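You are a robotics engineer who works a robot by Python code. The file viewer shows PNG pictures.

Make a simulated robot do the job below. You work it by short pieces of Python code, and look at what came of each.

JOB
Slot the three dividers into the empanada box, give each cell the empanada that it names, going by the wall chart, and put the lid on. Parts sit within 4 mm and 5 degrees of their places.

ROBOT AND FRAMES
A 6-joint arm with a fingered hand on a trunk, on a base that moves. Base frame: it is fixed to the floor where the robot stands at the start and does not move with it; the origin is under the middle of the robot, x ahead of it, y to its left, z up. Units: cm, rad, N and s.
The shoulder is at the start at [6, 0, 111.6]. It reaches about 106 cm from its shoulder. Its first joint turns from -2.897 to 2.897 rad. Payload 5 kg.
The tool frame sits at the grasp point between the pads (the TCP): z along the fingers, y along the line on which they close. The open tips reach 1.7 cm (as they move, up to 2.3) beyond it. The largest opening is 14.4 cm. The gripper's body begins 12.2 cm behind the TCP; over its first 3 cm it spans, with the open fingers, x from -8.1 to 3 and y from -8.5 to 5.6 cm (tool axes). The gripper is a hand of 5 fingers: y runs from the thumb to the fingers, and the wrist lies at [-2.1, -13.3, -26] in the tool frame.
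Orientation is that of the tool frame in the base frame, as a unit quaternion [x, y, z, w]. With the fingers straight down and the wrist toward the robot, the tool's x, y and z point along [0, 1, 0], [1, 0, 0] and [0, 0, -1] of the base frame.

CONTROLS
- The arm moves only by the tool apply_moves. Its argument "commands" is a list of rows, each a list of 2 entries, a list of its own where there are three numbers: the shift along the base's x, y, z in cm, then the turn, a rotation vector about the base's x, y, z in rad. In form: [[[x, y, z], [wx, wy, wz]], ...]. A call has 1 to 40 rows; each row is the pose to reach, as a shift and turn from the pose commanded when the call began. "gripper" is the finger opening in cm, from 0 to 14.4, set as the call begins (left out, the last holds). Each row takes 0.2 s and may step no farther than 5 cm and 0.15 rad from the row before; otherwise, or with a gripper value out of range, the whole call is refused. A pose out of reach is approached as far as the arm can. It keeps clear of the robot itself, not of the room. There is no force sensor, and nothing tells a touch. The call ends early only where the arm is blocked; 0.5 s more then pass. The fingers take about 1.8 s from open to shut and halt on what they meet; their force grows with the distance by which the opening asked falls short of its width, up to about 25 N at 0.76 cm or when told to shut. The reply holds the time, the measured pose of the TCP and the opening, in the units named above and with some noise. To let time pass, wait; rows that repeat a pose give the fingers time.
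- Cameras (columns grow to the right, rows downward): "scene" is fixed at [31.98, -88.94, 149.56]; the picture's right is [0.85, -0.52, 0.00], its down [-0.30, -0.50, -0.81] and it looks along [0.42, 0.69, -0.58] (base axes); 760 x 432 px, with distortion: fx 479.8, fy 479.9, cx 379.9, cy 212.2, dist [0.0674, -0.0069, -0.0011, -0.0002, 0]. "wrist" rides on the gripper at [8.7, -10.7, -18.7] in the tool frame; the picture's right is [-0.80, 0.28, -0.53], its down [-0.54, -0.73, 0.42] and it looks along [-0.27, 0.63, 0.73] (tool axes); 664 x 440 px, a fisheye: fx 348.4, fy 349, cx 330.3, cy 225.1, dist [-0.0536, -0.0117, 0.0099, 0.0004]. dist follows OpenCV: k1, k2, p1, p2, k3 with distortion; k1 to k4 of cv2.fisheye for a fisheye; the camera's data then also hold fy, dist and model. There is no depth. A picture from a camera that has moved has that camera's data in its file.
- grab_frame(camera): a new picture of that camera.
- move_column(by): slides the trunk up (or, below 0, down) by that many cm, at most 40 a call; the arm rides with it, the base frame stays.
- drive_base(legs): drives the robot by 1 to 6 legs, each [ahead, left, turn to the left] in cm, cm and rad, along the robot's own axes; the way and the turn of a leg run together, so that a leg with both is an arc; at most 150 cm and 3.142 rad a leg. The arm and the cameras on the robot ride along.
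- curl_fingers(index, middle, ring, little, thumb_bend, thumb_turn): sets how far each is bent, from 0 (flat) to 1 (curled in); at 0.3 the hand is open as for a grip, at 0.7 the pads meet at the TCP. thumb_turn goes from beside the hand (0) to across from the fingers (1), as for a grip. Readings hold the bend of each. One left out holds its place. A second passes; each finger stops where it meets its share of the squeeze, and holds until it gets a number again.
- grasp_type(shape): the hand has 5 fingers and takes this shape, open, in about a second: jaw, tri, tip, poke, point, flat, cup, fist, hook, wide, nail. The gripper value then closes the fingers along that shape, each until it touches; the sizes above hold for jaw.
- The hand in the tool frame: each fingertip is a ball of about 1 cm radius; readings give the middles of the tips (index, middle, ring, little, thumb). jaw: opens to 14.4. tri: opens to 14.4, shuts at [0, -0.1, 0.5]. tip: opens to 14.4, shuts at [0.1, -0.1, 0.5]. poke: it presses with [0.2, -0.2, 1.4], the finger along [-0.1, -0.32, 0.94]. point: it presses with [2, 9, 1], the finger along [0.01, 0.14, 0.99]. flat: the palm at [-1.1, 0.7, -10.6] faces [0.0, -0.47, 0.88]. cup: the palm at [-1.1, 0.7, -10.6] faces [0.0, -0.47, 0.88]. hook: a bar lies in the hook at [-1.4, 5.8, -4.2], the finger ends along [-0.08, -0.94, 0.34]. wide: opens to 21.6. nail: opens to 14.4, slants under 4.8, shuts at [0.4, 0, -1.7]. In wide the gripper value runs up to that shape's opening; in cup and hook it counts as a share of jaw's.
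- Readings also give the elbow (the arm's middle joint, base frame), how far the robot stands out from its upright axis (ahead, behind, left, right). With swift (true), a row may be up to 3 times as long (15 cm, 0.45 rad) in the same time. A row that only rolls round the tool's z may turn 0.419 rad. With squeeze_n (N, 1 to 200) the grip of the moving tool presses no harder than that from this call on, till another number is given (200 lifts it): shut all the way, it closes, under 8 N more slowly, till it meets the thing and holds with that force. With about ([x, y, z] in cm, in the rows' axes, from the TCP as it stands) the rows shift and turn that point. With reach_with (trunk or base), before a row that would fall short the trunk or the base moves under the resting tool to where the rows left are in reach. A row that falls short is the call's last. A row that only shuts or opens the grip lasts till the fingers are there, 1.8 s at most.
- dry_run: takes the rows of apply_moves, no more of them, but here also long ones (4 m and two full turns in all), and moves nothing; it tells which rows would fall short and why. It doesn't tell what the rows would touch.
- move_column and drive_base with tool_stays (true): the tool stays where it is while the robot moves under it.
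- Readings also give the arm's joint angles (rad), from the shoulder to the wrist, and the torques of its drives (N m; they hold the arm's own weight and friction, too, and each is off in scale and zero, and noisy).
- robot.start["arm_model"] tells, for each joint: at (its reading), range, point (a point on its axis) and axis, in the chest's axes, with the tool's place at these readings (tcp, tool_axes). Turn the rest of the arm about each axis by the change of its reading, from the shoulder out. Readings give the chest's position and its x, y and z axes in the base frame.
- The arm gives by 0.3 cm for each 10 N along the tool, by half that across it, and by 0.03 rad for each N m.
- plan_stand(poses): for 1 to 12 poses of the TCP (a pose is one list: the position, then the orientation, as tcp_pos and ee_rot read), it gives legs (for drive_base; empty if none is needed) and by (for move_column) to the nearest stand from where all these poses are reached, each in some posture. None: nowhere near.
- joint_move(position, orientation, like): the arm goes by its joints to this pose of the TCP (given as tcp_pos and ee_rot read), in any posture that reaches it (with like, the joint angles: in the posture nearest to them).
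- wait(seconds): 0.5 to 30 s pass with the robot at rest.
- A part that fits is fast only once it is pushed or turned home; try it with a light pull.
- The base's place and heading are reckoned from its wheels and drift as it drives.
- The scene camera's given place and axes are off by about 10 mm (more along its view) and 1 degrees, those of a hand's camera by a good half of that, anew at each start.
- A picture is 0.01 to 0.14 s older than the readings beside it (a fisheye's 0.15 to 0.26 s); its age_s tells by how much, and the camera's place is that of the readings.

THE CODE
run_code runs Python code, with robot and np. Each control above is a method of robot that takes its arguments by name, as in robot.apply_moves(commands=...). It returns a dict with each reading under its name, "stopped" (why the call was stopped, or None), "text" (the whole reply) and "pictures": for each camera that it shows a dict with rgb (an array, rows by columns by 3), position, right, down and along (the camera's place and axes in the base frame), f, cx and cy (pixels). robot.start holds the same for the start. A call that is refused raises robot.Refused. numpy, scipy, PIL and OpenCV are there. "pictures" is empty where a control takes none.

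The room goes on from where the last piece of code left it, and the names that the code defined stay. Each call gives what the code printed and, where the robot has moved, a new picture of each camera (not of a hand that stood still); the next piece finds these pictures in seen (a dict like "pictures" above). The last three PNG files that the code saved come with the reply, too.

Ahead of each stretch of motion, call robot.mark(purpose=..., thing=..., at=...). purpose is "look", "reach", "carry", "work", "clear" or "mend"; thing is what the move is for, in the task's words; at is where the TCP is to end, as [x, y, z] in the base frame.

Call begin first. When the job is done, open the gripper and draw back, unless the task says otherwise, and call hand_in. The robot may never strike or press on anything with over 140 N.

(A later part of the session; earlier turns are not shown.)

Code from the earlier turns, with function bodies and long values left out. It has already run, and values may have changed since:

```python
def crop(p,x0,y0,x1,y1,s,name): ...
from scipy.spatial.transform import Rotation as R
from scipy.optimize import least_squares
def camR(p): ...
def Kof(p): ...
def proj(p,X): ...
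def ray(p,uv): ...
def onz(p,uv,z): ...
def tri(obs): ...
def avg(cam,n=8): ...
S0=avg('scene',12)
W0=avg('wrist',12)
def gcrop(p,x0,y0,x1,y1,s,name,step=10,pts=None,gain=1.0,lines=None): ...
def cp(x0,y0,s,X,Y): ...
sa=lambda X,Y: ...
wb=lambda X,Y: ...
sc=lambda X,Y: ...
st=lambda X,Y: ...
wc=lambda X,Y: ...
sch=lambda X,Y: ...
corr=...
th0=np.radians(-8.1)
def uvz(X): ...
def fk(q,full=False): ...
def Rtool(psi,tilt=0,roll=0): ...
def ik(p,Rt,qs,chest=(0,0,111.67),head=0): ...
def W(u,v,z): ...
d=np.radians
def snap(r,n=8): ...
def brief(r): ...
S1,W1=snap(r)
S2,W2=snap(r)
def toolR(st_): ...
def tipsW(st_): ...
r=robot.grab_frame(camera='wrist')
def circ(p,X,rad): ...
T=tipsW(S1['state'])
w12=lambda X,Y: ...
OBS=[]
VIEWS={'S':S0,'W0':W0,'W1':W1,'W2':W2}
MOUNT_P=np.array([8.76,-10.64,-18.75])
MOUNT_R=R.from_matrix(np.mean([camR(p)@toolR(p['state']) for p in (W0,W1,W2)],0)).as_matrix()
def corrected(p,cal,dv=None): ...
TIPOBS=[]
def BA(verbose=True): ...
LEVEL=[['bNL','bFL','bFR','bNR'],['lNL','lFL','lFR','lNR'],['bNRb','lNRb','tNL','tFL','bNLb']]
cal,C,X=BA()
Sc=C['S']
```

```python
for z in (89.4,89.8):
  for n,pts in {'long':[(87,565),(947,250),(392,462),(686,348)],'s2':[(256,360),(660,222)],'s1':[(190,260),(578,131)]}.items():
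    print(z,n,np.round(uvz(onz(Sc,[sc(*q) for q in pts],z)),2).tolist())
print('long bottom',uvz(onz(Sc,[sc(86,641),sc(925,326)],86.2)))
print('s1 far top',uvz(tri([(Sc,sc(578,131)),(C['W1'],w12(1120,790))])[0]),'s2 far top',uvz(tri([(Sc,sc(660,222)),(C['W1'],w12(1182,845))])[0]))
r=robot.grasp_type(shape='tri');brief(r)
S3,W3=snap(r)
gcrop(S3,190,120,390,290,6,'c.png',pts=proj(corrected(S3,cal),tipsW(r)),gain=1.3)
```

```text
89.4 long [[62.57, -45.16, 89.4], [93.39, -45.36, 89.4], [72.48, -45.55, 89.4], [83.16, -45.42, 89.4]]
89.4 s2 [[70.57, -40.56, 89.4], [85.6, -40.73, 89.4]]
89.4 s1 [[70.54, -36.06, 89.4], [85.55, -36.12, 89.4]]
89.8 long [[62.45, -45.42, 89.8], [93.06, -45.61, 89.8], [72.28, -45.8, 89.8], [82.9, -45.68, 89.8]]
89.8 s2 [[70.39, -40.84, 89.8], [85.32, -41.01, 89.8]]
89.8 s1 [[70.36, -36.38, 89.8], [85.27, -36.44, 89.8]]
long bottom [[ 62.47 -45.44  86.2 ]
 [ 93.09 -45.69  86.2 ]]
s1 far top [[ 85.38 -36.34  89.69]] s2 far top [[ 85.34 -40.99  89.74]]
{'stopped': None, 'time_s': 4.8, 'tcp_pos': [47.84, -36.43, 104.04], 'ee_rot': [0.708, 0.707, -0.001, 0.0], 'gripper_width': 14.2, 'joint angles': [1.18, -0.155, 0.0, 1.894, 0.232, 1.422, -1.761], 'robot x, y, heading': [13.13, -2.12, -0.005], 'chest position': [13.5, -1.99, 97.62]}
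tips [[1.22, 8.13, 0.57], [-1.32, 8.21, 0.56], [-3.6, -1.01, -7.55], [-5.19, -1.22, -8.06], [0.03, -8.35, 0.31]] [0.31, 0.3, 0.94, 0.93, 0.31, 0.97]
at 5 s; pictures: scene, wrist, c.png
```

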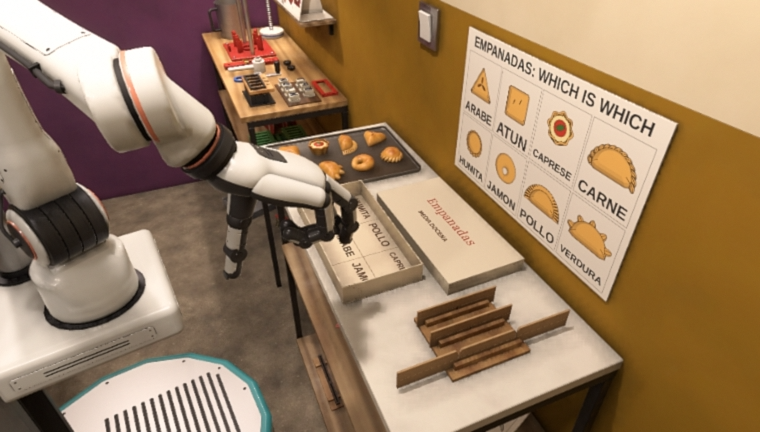

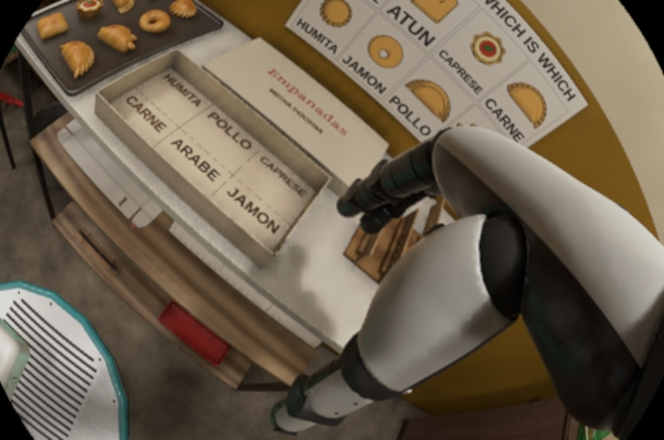

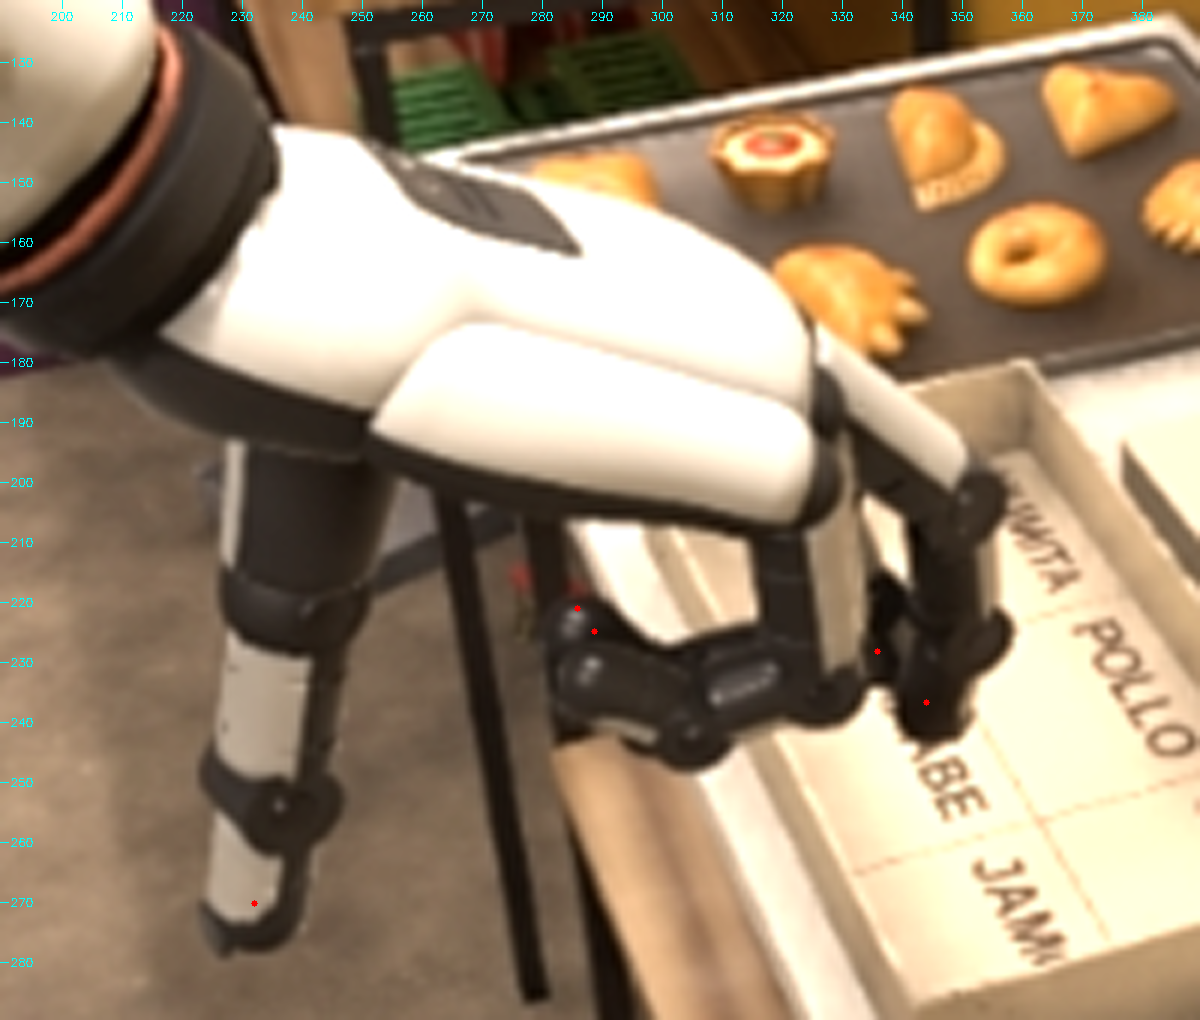

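```python
from scipy.spatial.transform import Slerp
from scipy.interpolate import PchipInterpolator
CMD={'p':np.array([47.88,-36.42,104.06]),'R':Rtool(0.0)}
def plan(wps,vmax=4.0,wmax=0.13,ease=True,minrows=1):
    # wps: list of (p,R); smooth path from the commanded pose
    P=np.array([CMD['p']]+[np.array(w[0],float) for w in wps])
    RV=np.array([np.zeros(3)]+[R.from_matrix(w[1]@CMD['R'].T).as_rotvec() for w in wps])
    seg=np.maximum(np.linalg.norm(np.diff(P,axis=0),axis=1)/vmax,np.linalg.norm(np.diff(RV,axis=0),axis=1)/wmax)+1e-6
    s=np.r_[0,np.cumsum(seg)];F=PchipInterpolator(s,np.c_[P-P[0],RV])
    ss=np.linspace(0,s[-1],600);Y=F(ss)
    L=np.r_[0,np.cumsum(np.maximum(np.linalg.norm(np.diff(Y[:,:3],axis=0),axis=1)/vmax,np.linalg.norm(np.diff(Y[:,3:],axis=0),axis=1)/wmax)+1e-9)]
    tot=L[-1]
    n=max(minrows,int(np.ceil(tot+(1.5 if ease and tot>1.5 else 0))))
    w=np.ones(n)
    if ease and n>=4: w[0]=0.55;w[-1]=0.3;w[-2]=0.7
    c=np.cumsum(w)/w.sum()*tot
    rows=np.array([F(np.interp(x,L,ss)) for x in c]);rows[-1]=F(s[-1])
    return [[a[:3].round(3).tolist(),a[3:].round(5).tolist()] for a in rows]
def go(wps,gripper=None,hold=0,dry=False,squeeze=None,quiet=False,**kw):
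    rows=plan(wps,**kw);rows+= [rows[-1]]*hold
    if dry: print(len(rows),robot.dry_run(commands=rows)['text']);return
    a={'commands':rows}
    if gripper is not None:a['gripper']=gripper
    if squeeze is not None:a['squeeze_n']=squeeze
    r=robot.apply_moves(**a)
    if r['stopped']: print('STOPPED',r['stopped'],r['text'])
    CMD['p']=np.array(wps[-1][0],float);CMD['R']=wps[-1][1]
    if not quiet:
        brief(r);print('uvz',uvz(np.array(r['tcp_pos']))[0],'err',np.array(r['tcp_pos'])-CMD['p'],np.round(R.from_matrix(toolR(r)@CMD['R'].T).as_rotvec(),4).tolist(),len(rows),'rows')
    return r
def grip(g,squeeze=None,n=1):
    a={'commands':[[[0,0,0],[0,0,0]]]*n,'gripper':g}
    if squeeze is not None:a['squeeze_n']=squeeze
    r=robot.apply_moves(**a);brief(r);return r
RY=lambda deg,tilt=0,roll=0:Rtool(th0+d(deg),d(tilt),d(roll))
wps=[(W(77.8,-45.5,94.5),RY(-90))]
go(wps,dry=True)
r=go(wps,gripper=2.0)
S4,W4=snap(r)
```

```text
15 every row is in reach
fingertips at the last pose, as now bent (base frame): [[70.7, -64.1, 94.0], [68.2, -63.9, 93.9], [67.2, -54.5, 102.0], [65.7, -54.0, 102.6], [71.8, -47.7, 94.2]]
{'stopped': None, 'time_s': 8.9, 'tcp_pos': [70.58, -56.07, 94.55], 'ee_rot': [0.998, -0.07, -0.002, 0.001], 'gripper_width': 2.15, 'joint angles': [0.672, 0.628, 0.0, 1.117, -0.986, 1.318, 0.866], 'robot x, y, heading': [13.13, -2.12, -0.005], 'chest position': [13.53, -2.04, 97.53]}
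tips [[1.21, 1.95, 0.53], [-1.21, 2.01, 0.4], [-3.65, -1.01, -7.78], [-5.21, -1.25, -8.74], [-0.03, -2.07, 0.46]] [0.64, 0.65, 0.95, 0.96, 0.64, 1.0]
uvz [ 77.78 -45.57  94.55] err [-0.03 -0.06  0.05] [-0.0017, 0.0041, 0.0013] 15 rows
at 9 s; pictures: scene, wrist
```

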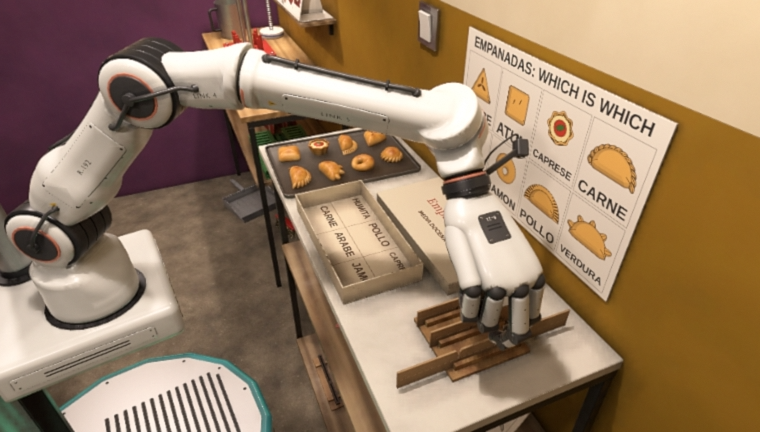

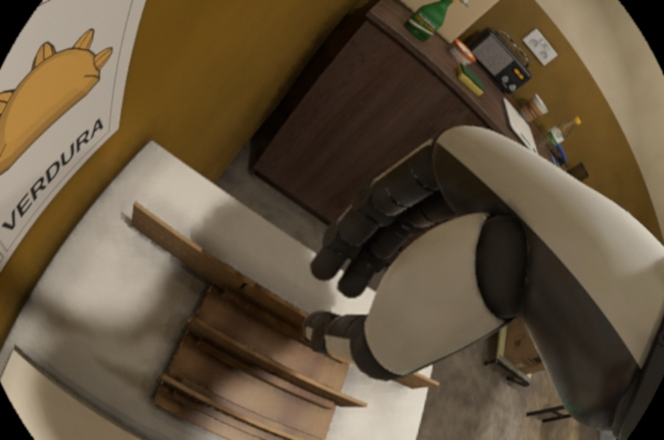

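```python
W4c=corrected(W4,cal);T=tipsW(W4['state'])
gcrop(W4,100,120,460,440,4,'a.png',gain=1.7,pts=proj(W4c,T))
gcrop(W4,0,90,200,440,4,'b.png',gain=1.5)
gcrop(S4,380,260,630,432,5,'c.png',gain=1.3,pts=proj(Sc,T))
```

```text
at 9 s; pictures: a.png, b.png, c.png
```

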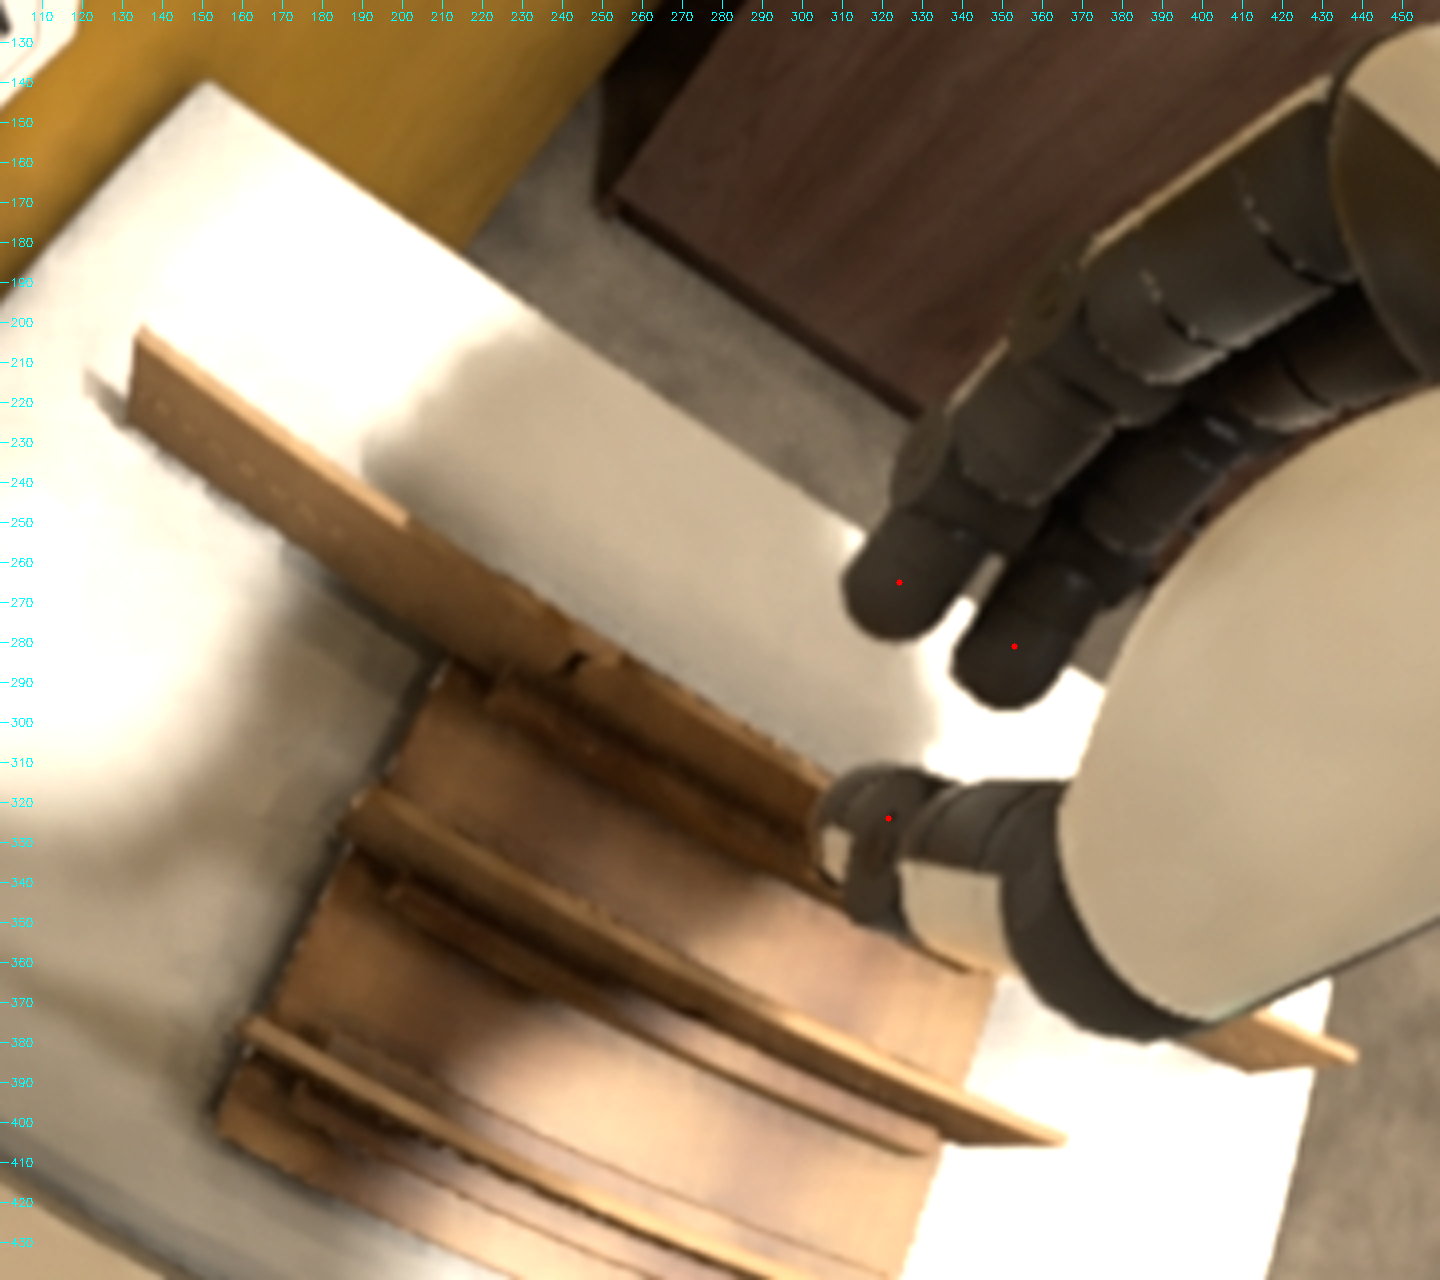

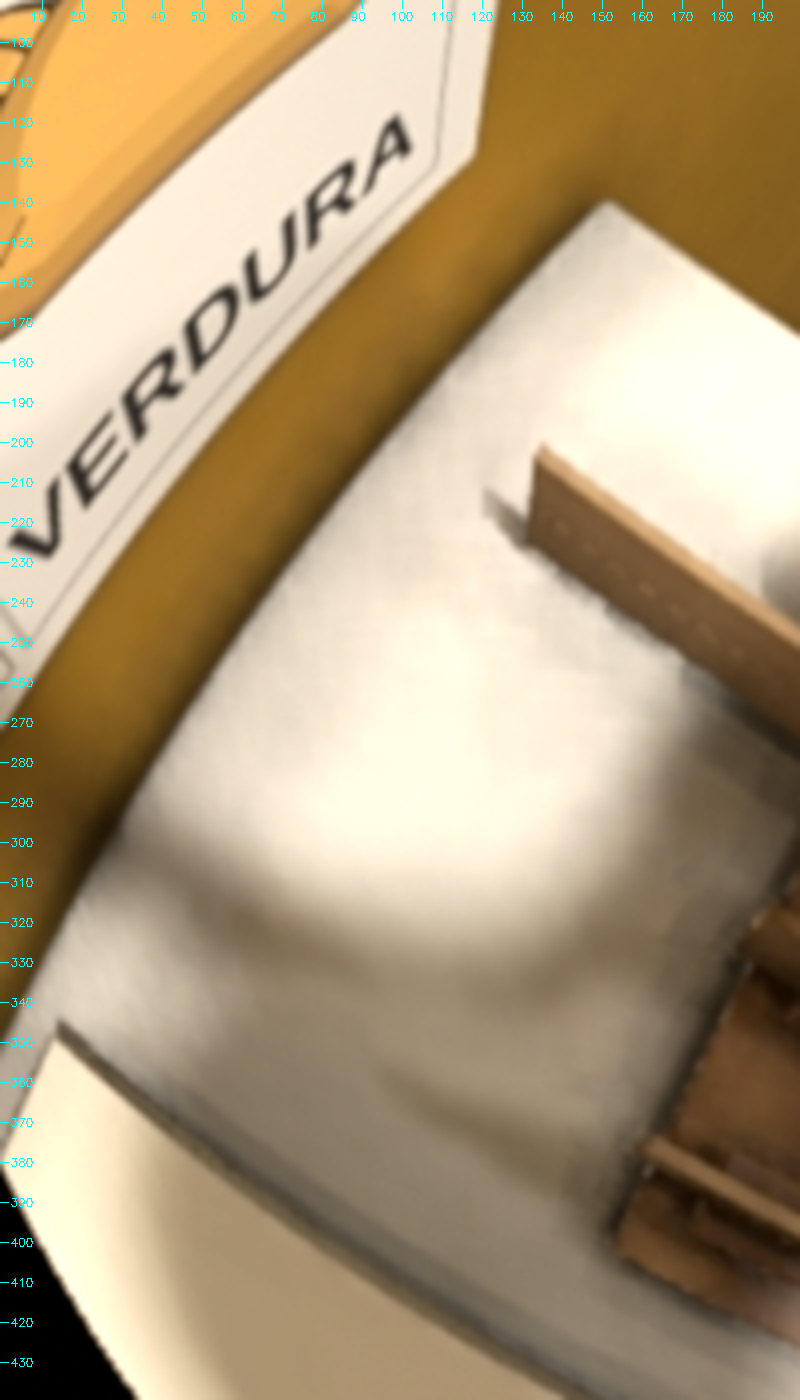

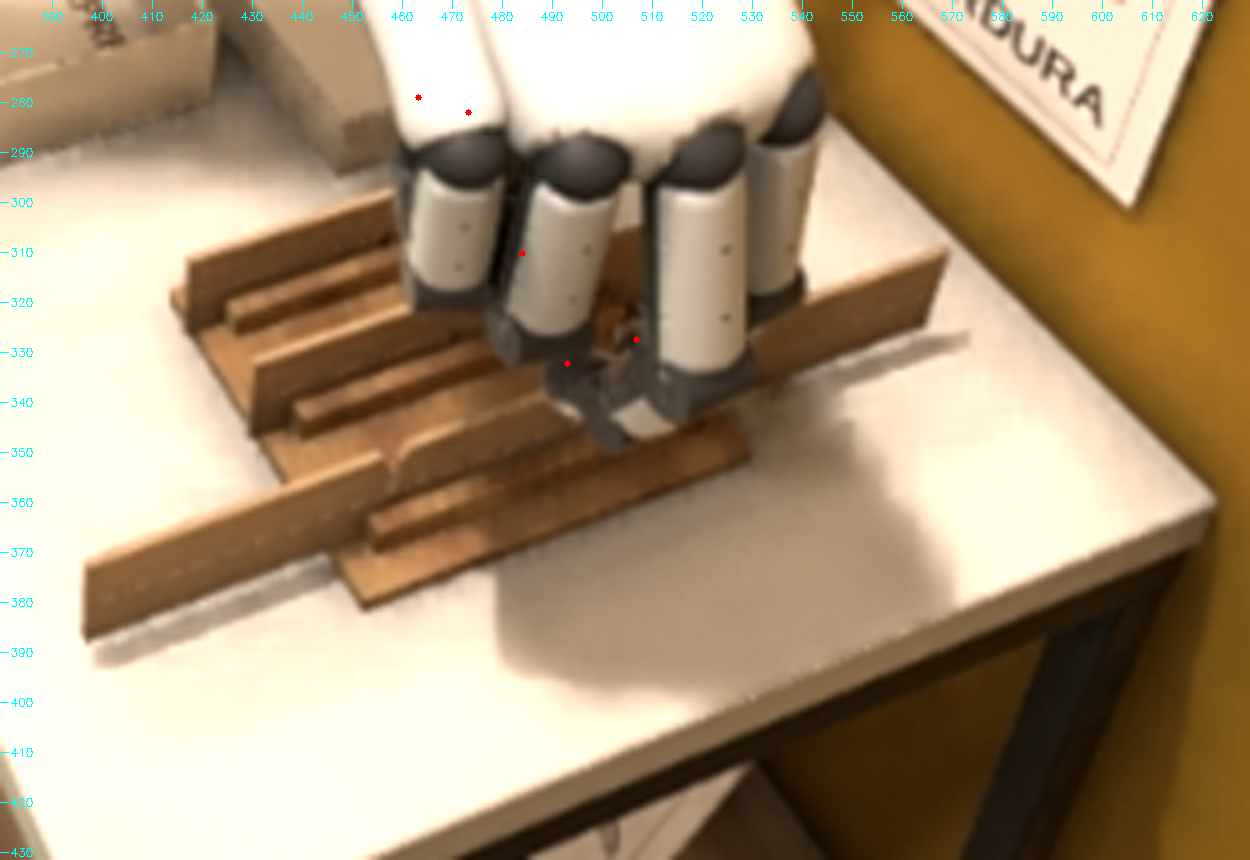

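```python
VIEWS['W4']=W4
w4a=lambda X,Y:cp(100,120,4,X,Y);w4b=lambda X,Y:cp(0,90,4,X,Y)
for k,a,b in [('LtF',sc(947,250),w4a(140,331)),('LtN',sc(87,565),w4a(1356,1055)),('s2tF',sc(660,222),w4a(367,795)),('s2tN',sc(256,360),w4a(1066,1139)),('s1tF',sc(578,131),w4a(247,1025)),('tFR',sc(1216,500),w4a(208,80)),('chartBR',sc(1132,208),w4b(474,155))]:
    OBS.append(('S',k,a,0.5));OBS.append(('W4',k,b,1.5 if k=='s2tF' else 0.7))
OBS.append(('W4','lFR',w4b(57,1040),1.0))
OBS.append(('W1','s1tF',w12(1120,790),1.0));OBS.append(('W1','s2tF',w12(1182,845),1.0))
OBS.append(('W1','rackF',w12(1054,803),0.7));OBS.append(('W4','rackF',w4a(219,1130),1.0))
TIPOBS+= [('W4',W4['state'],0,w4a(897,588),1.5),('W4',W4['state'],1,w4a(1008,657),1.5),('W4',W4['state'],4,w4a(880,827),2.5),('S',W4['state'],1,sc(572,380),1.5)]
LEVEL=[['bNL','bFL','bFR','bNR'],['lNL','lFL','lFR','lNR'],['bNRb','lNRb','tNL','tFL','bNLb','tFR'],['LtF','LtN','s2tF','s2tN','s1tF'],['chartBL','chartBR'],['rack','rackF']]
cal,C,X=BA();Sc=C['S']
```

```text
cost 35.25267012660608 cal [-0.75  0.29  1.02] [0.0076, 0.0038, 0.0009] [-0.04  0.26  0.54] [-0.0007, 0.0071, 0.0035]
W0 [-0.07  0.02  0.02] [0.0004, 0.001, 0.0024]
W1 [ 0.03  0.   -0.02] [-0.0009, -0.0005, 0.0001]
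W2 [-0.01 -0.03  0.02] [0.0001, -0.0002, 0.0004]
W4 [ 0.04 -0.04 -0.04] [-0.0005, -0.001, 0.0001]
LtF [ 85.28 -57.94  90.31] [ 92.59 -45.34  90.31] []
LtN [ 55.31 -53.56  90.3 ] [ 62.31 -45.23  90.3 ] []
bFL [76.13 -6.44 90.03] [76.28  4.35 90.03] []
bFR [ 71.78 -36.58  90.03] [ 76.22 -26.1   90.03] []
bNL [61.   -4.22 90.03] [60.99  4.42 90.03] [('W0', [-0.3, -0.9])]
bNLb [61.06 -4.07 86.05] [61.02  4.57 86.05] [('W2', [-0.1, -1.0])]
bNR [ 56.71 -34.51  90.02] [ 61.01 -26.17  90.02] [('S', [0.1, -0.8]), ('W1', [-1.1, -0.3])]
bNRb [ 56.67 -34.51  86.05] [ 60.97 -26.18  86.05] []
cap [76.65 17.67 88.33] [73.39 28.29 88.33] []
chartBL [ 95.44 -15.59  92.99] [96.68 -1.98 92.99] []
chartBR [ 88.96 -61.    92.99] [ 96.67 -47.85  92.99] []
chartTR [ 89.03 -60.92 123.01] [ 96.72 -47.77 123.01] []
cross1 [ 67.27 -15.29  86.27] [68.75 -5.66 86.27] []
cross2 [ 65.8  -25.41  86.1 ] [ 68.73 -15.88  86.1 ] [('W0', [0.5, -1.8])]
jam [81.65  4.13 88.19] [80.25 15.6  88.19] []
lFL [ 93.62 -12.94  88.82] [94.51  0.38 88.82] []
lFR [ 89.48 -44.33  88.83] [ 94.83 -31.28  88.83] []
lNL [ 77.3  -11.15  88.81] [78.1  -0.15 88.81] []
lNR [ 73.47 -42.21  88.81] [ 78.69 -31.44  88.81] []
lNRb [ 73.61 -42.24  86.05] [ 78.83 -31.45  86.05] []
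longNb [ 55.28 -53.68  86.87] [ 62.29 -45.35  86.87] []
rack [ 64.99 -43.96  86.28] [ 70.54 -34.36  86.28] []
rackF [ 78.71 -45.87  86.29] [ 84.39 -34.32  86.29] []
s1tF [ 78.98 -47.83  90.3 ] [ 84.94 -36.22  90.3 ] []
s2tF [ 78.31 -52.31  90.3 ] [ 84.9  -40.75  90.3 ] [('W4', [0.1, -1.0])]
s2tN [ 63.68 -50.2   90.31] [ 70.11 -40.73  90.31] []
tFL [101.27  23.66  86.05] [96.92 37.69 86.05] []
tFR [ 88.15 -66.79  86.04] [ 96.68 -53.7   86.04] []
tNL [63.83 28.78 86.05] [59.14 37.49 86.05] []
at 9 s; pictures: none, as the robot has not moved
```

```python
def ontoolx(p,uv,st_,x=0):
    Rt=toolR(st_);o=Rt.T@(p['position']-np.array(st_['tcp_pos']));v=ray(p,uv)@Rt
    t=(x-o[0])/v[:,0];return o+v*t[:,None]
c2=lambda X,Y:cp(190,120,6,X,Y)
print('open thumb',ontoolx(Sc,[c2(255,905),c2(280,803),c2(318,610)],S2['state'],0),ontoolx(Sc,[c2(280,803),c2(318,610)],S2['state'],-1))
gcrop(W4,290,220,450,400,7,'a.png',gain=2.2)
print(ontoolx(C['W4'],[w4a(885,830),w4a(870,900),w4a(1010,980),w4a(1130,1040)],W4['state'],0))
print('middle finger',ontoolx(Sc,[sc(572,380),sc(620,425),sc(690,385)],W4['state'],-1.3))
```

```text
open thumb [[ 0.   -8.36  0.25]
 [ 0.   -7.34 -2.32]
 [ 0.   -5.67 -7.03]] [[-1.   -7.51 -3.13]
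 [-1.   -5.88 -7.76]]
[[ 0.   -2.23  0.57]
 [ 0.   -3.56  0.22]
 [ 0.   -5.44 -4.31]
 [ 0.   -6.48 -6.93]]
middle finger [[-1.3   1.83  0.67]
 [-1.3   3.99  0.14]
 [-1.3   6.07 -3.85]]
at 9 s; pictures: a.png
```

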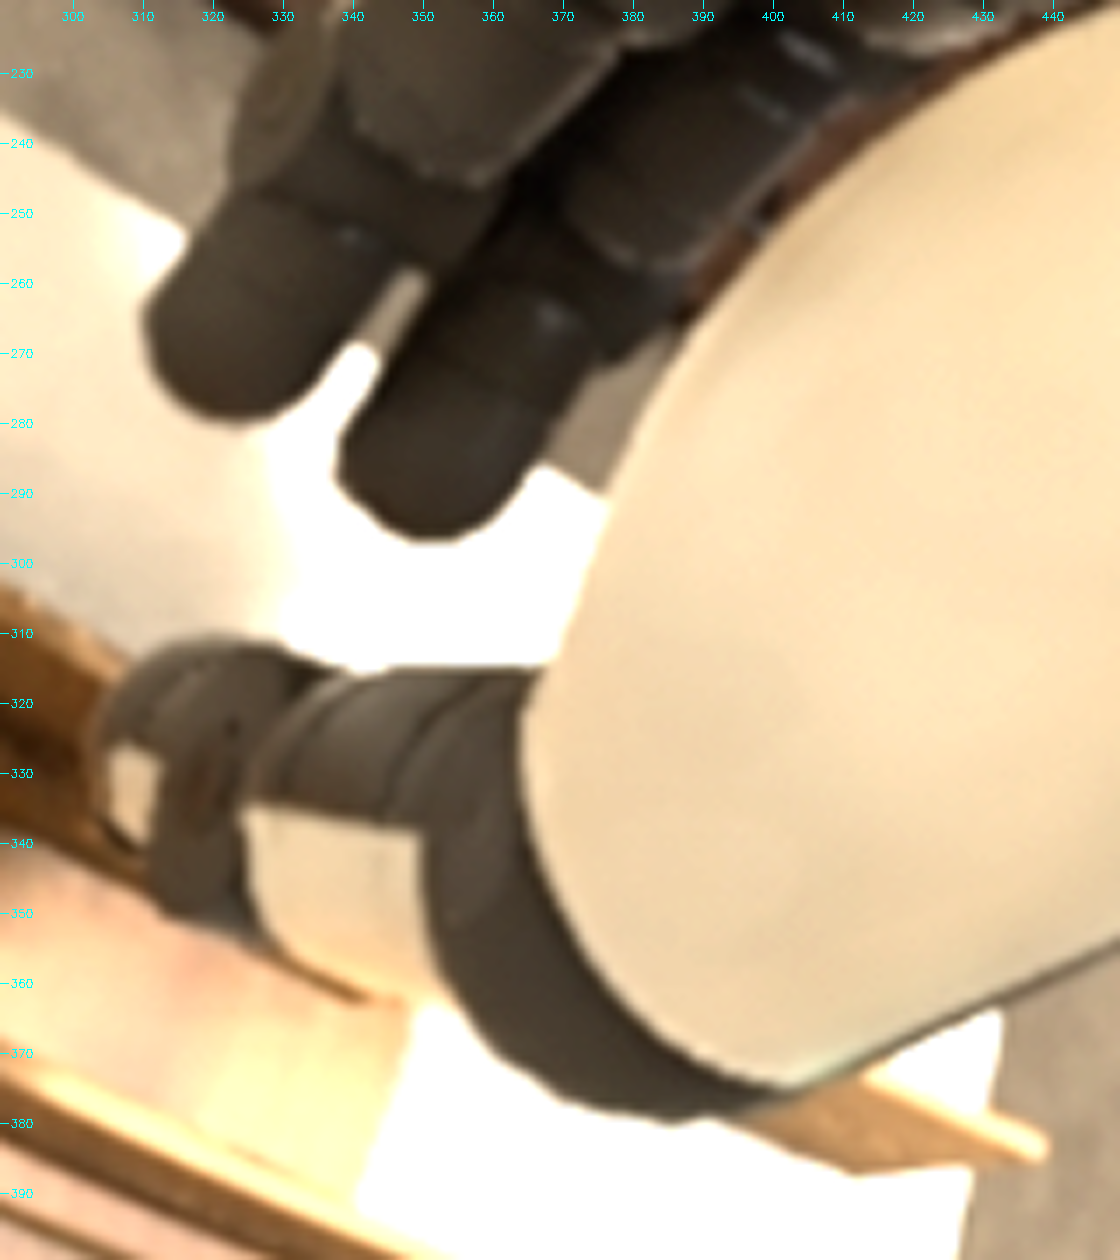

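```python
robot.mark(purpose='reach',thing='long divider',at=W(77.45,-45.29,89.75).round(1).tolist())
r=go([(W(77.45,-45.29,92.5),RY(-90.1)),(W(77.45,-45.29,89.75),RY(-90.1))],vmax=1.6)
r=grip(0,squeeze=18)
S5,W5=snap(r)
gcrop(W5,60,120,460,440,3.5,'a.png',gain=1.7,pts=proj(corrected(W5,cal),tipsW(r)))
gcrop(S5,380,260,630,432,5,'c.png',gain=1.3,pts=proj(Sc,tipsW(r)))
```

```text
{'stopped': None, 'time_s': 10.3, 'tcp_pos': [70.29, -55.66, 89.83], 'ee_rot': [0.998, -0.07, -0.002, 0.0], 'gripper_width': 2.15, 'joint angles': [0.672, 0.632, 0.0, 1.225, -0.986, 1.206, 0.981], 'robot x, y, heading': [13.13, -2.12, -0.005], 'chest position': [13.53, -2.05, 97.53]}
tips [[1.21, 1.95, 0.53], [-1.21, 2.01, 0.4], [-3.65, -1.01, -7.78], [-5.21, -1.25, -8.74], [-0.03, -2.07, 0.46]] [0.64, 0.65, 0.95, 0.96, 0.64, 1.0]
uvz [ 77.43 -45.2   89.83] err [-0.01  0.09  0.08] [0.0003, 0.004, 0.0031] 5 rows
{'stopped': None, 'time_s': 12.0, 'tcp_pos': [70.29, -55.67, 89.82], 'ee_rot': [0.998, -0.07, -0.002, 0.001], 'gripper_width': 0.17, 'joint angles': [0.672, 0.632, 0.0, 1.227, -0.986, 1.206, 0.981], 'robot x, y, heading': [13.13, -2.12, -0.005], 'chest position': [13.53, -2.05, 97.53]}
tips [[1.24, 0.99, 0.49], [-1.28, 0.88, 0.51], [-3.47, -0.97, -8.48], [-5.08, -1.01, -9.46], [0.06, -0.94, 0.26]] [0.7, 0.7, 0.98, 0.99, 0.7, 1.0]
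at 12 s; pictures: scene, wrist, a.png, c.png
```

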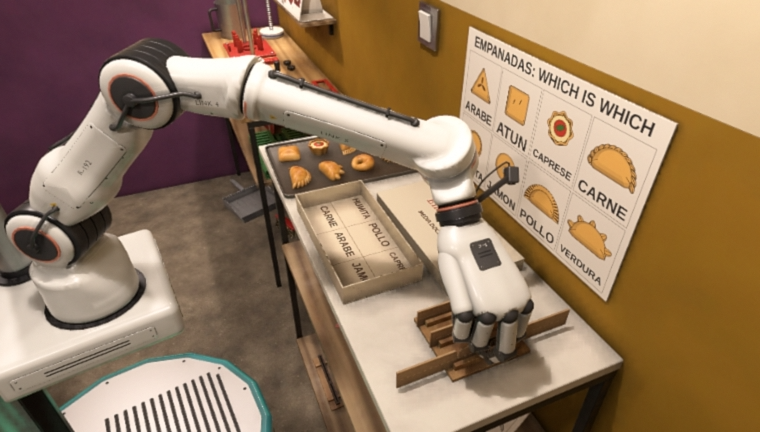

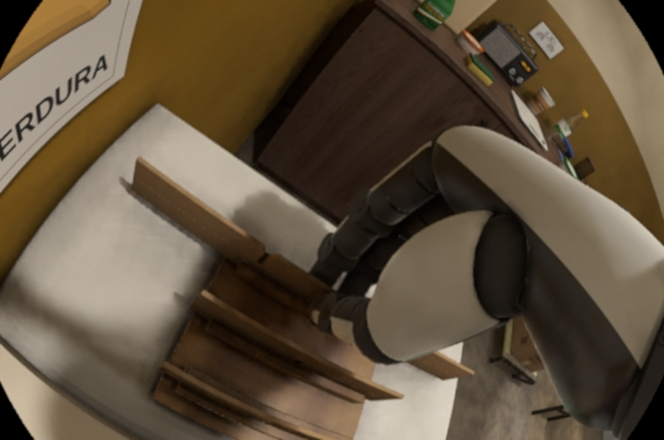

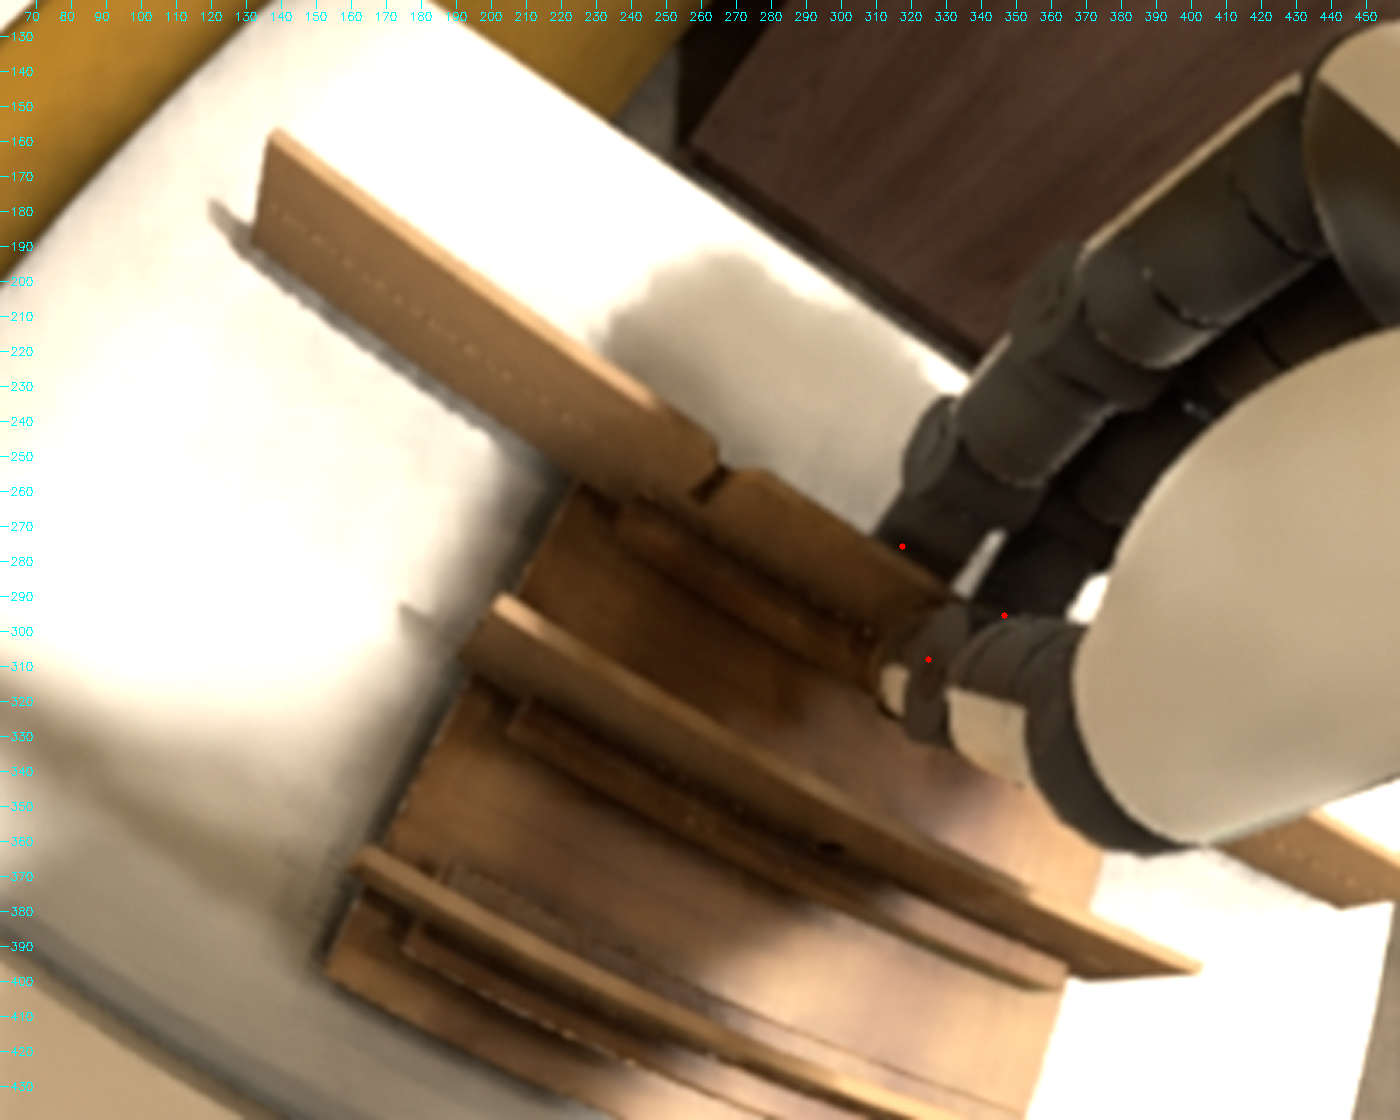

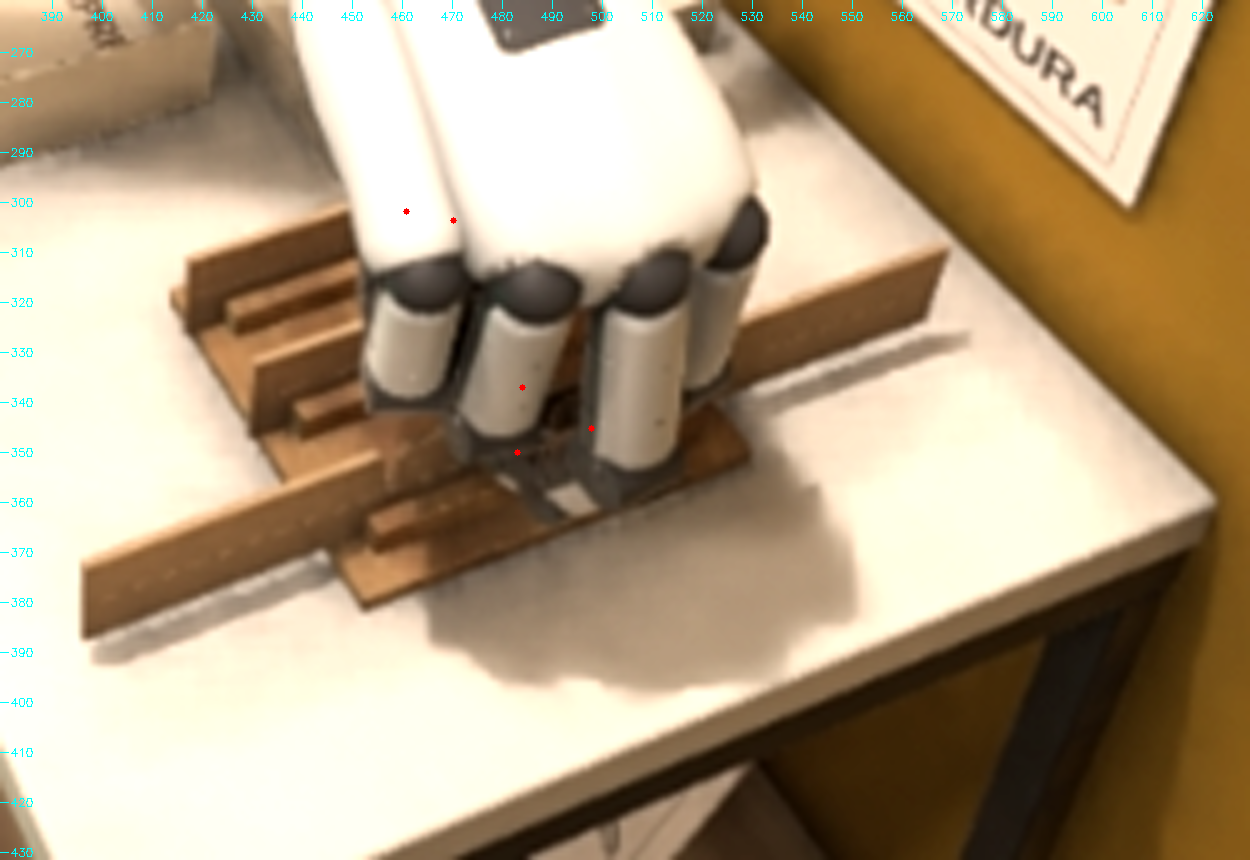

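```python
robot.mark(purpose='carry',thing='long divider',at=W(68.62,-10.87,89.2).round(1).tolist())
r=go([(W(77.45,-45.29,91.0),RY(-90.1)),(W(77.45,-45.29,93),RY(-90.1))],vmax=1.2,ease=False,quiet=True,dry=True)
rows1=plan([(W(77.45,-45.29,93.5),RY(-90.1))],vmax=1.3,ease=False)
save=dict(CMD);CMD['p']=W(77.45,-45.29,93.5)
rows2=plan([(W(76.8,-43.5,96),RY(-85)),(W(72,-26,97),RY(-42)),(W(68.62,-10.87,94.3),RY(0))],vmax=3.5,wmax=0.12)
off=np.array(rows1[-1][0]);rows=rows1+[[(np.array(a)+off).tolist(),b] for a,b in rows2]
print(robot.dry_run(commands=rows)['text'])
r=robot.apply_moves(commands=rows);CMD['p']=W(68.62,-10.87,94.3);CMD['R']=RY(0);brief(r)
S6,W6=snap(r)
```

```text
3 every row is in reach
fingertips at the last pose, as now bent (base frame): [[71.4, -56.9, 92.5], [68.9, -56.4, 92.5], [67.0, -54.2, 101.5], [65.4, -54.0, 102.4], [70.5, -54.8, 92.7]]
every row is in reach
fingertips at the last pose, as now bent (base frame): [[67.6, -19.3, 93.8], [67.1, -21.8, 93.8], [64.9, -23.7, 102.8], [64.7, -25.3, 103.7], [65.5, -20.2, 94.0]]
{'stopped': None, 'time_s': 16.3, 'tcp_pos': [66.35, -20.35, 94.22], 'ee_rot': [0.755, 0.655, -0.001, 0.002], 'gripper_width': 0.09, 'joint angles': [0.51, -0.141, 0.0, 2.122, 0.229, 0.677, -0.813], 'robot x, y, heading': [13.13, -2.12, -0.005], 'chest position': [13.53, -1.97, 97.54]}
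tips [[1.24, 0.99, 0.49], [-1.28, 0.88, 0.51], [-3.61, -0.63, -9.28], [-5.24, -0.73, -9.98], [-0.03, -0.9, 0.38]] [0.7, 0.7, 1.0, 1.0, 0.71, 1.0]
at 16 s; pictures: scene, wrist
```

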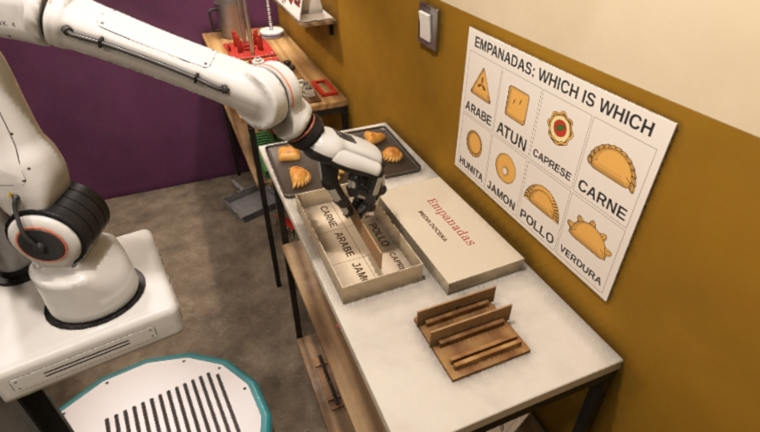

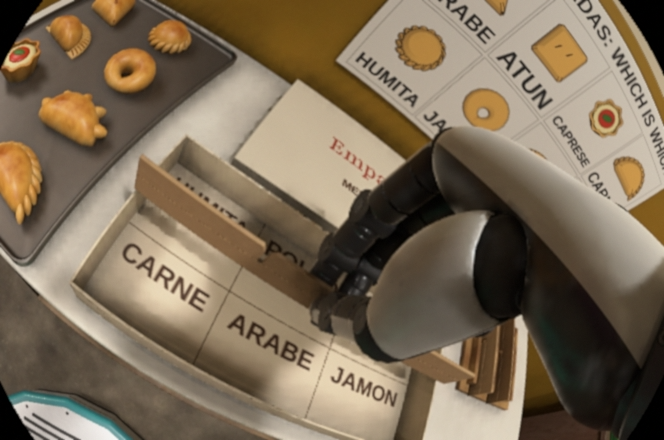

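```python
gcrop(W6,50,110,300,380,5,'a.png',gain=1.3)
gcrop(W6,290,280,530,440,5,'b.png',gain=1.3)
gcrop(S6,285,165,435,310,8,'c.png',gain=1.2)
```

```text
at 16 s; pictures: a.png, b.png, c.png
```

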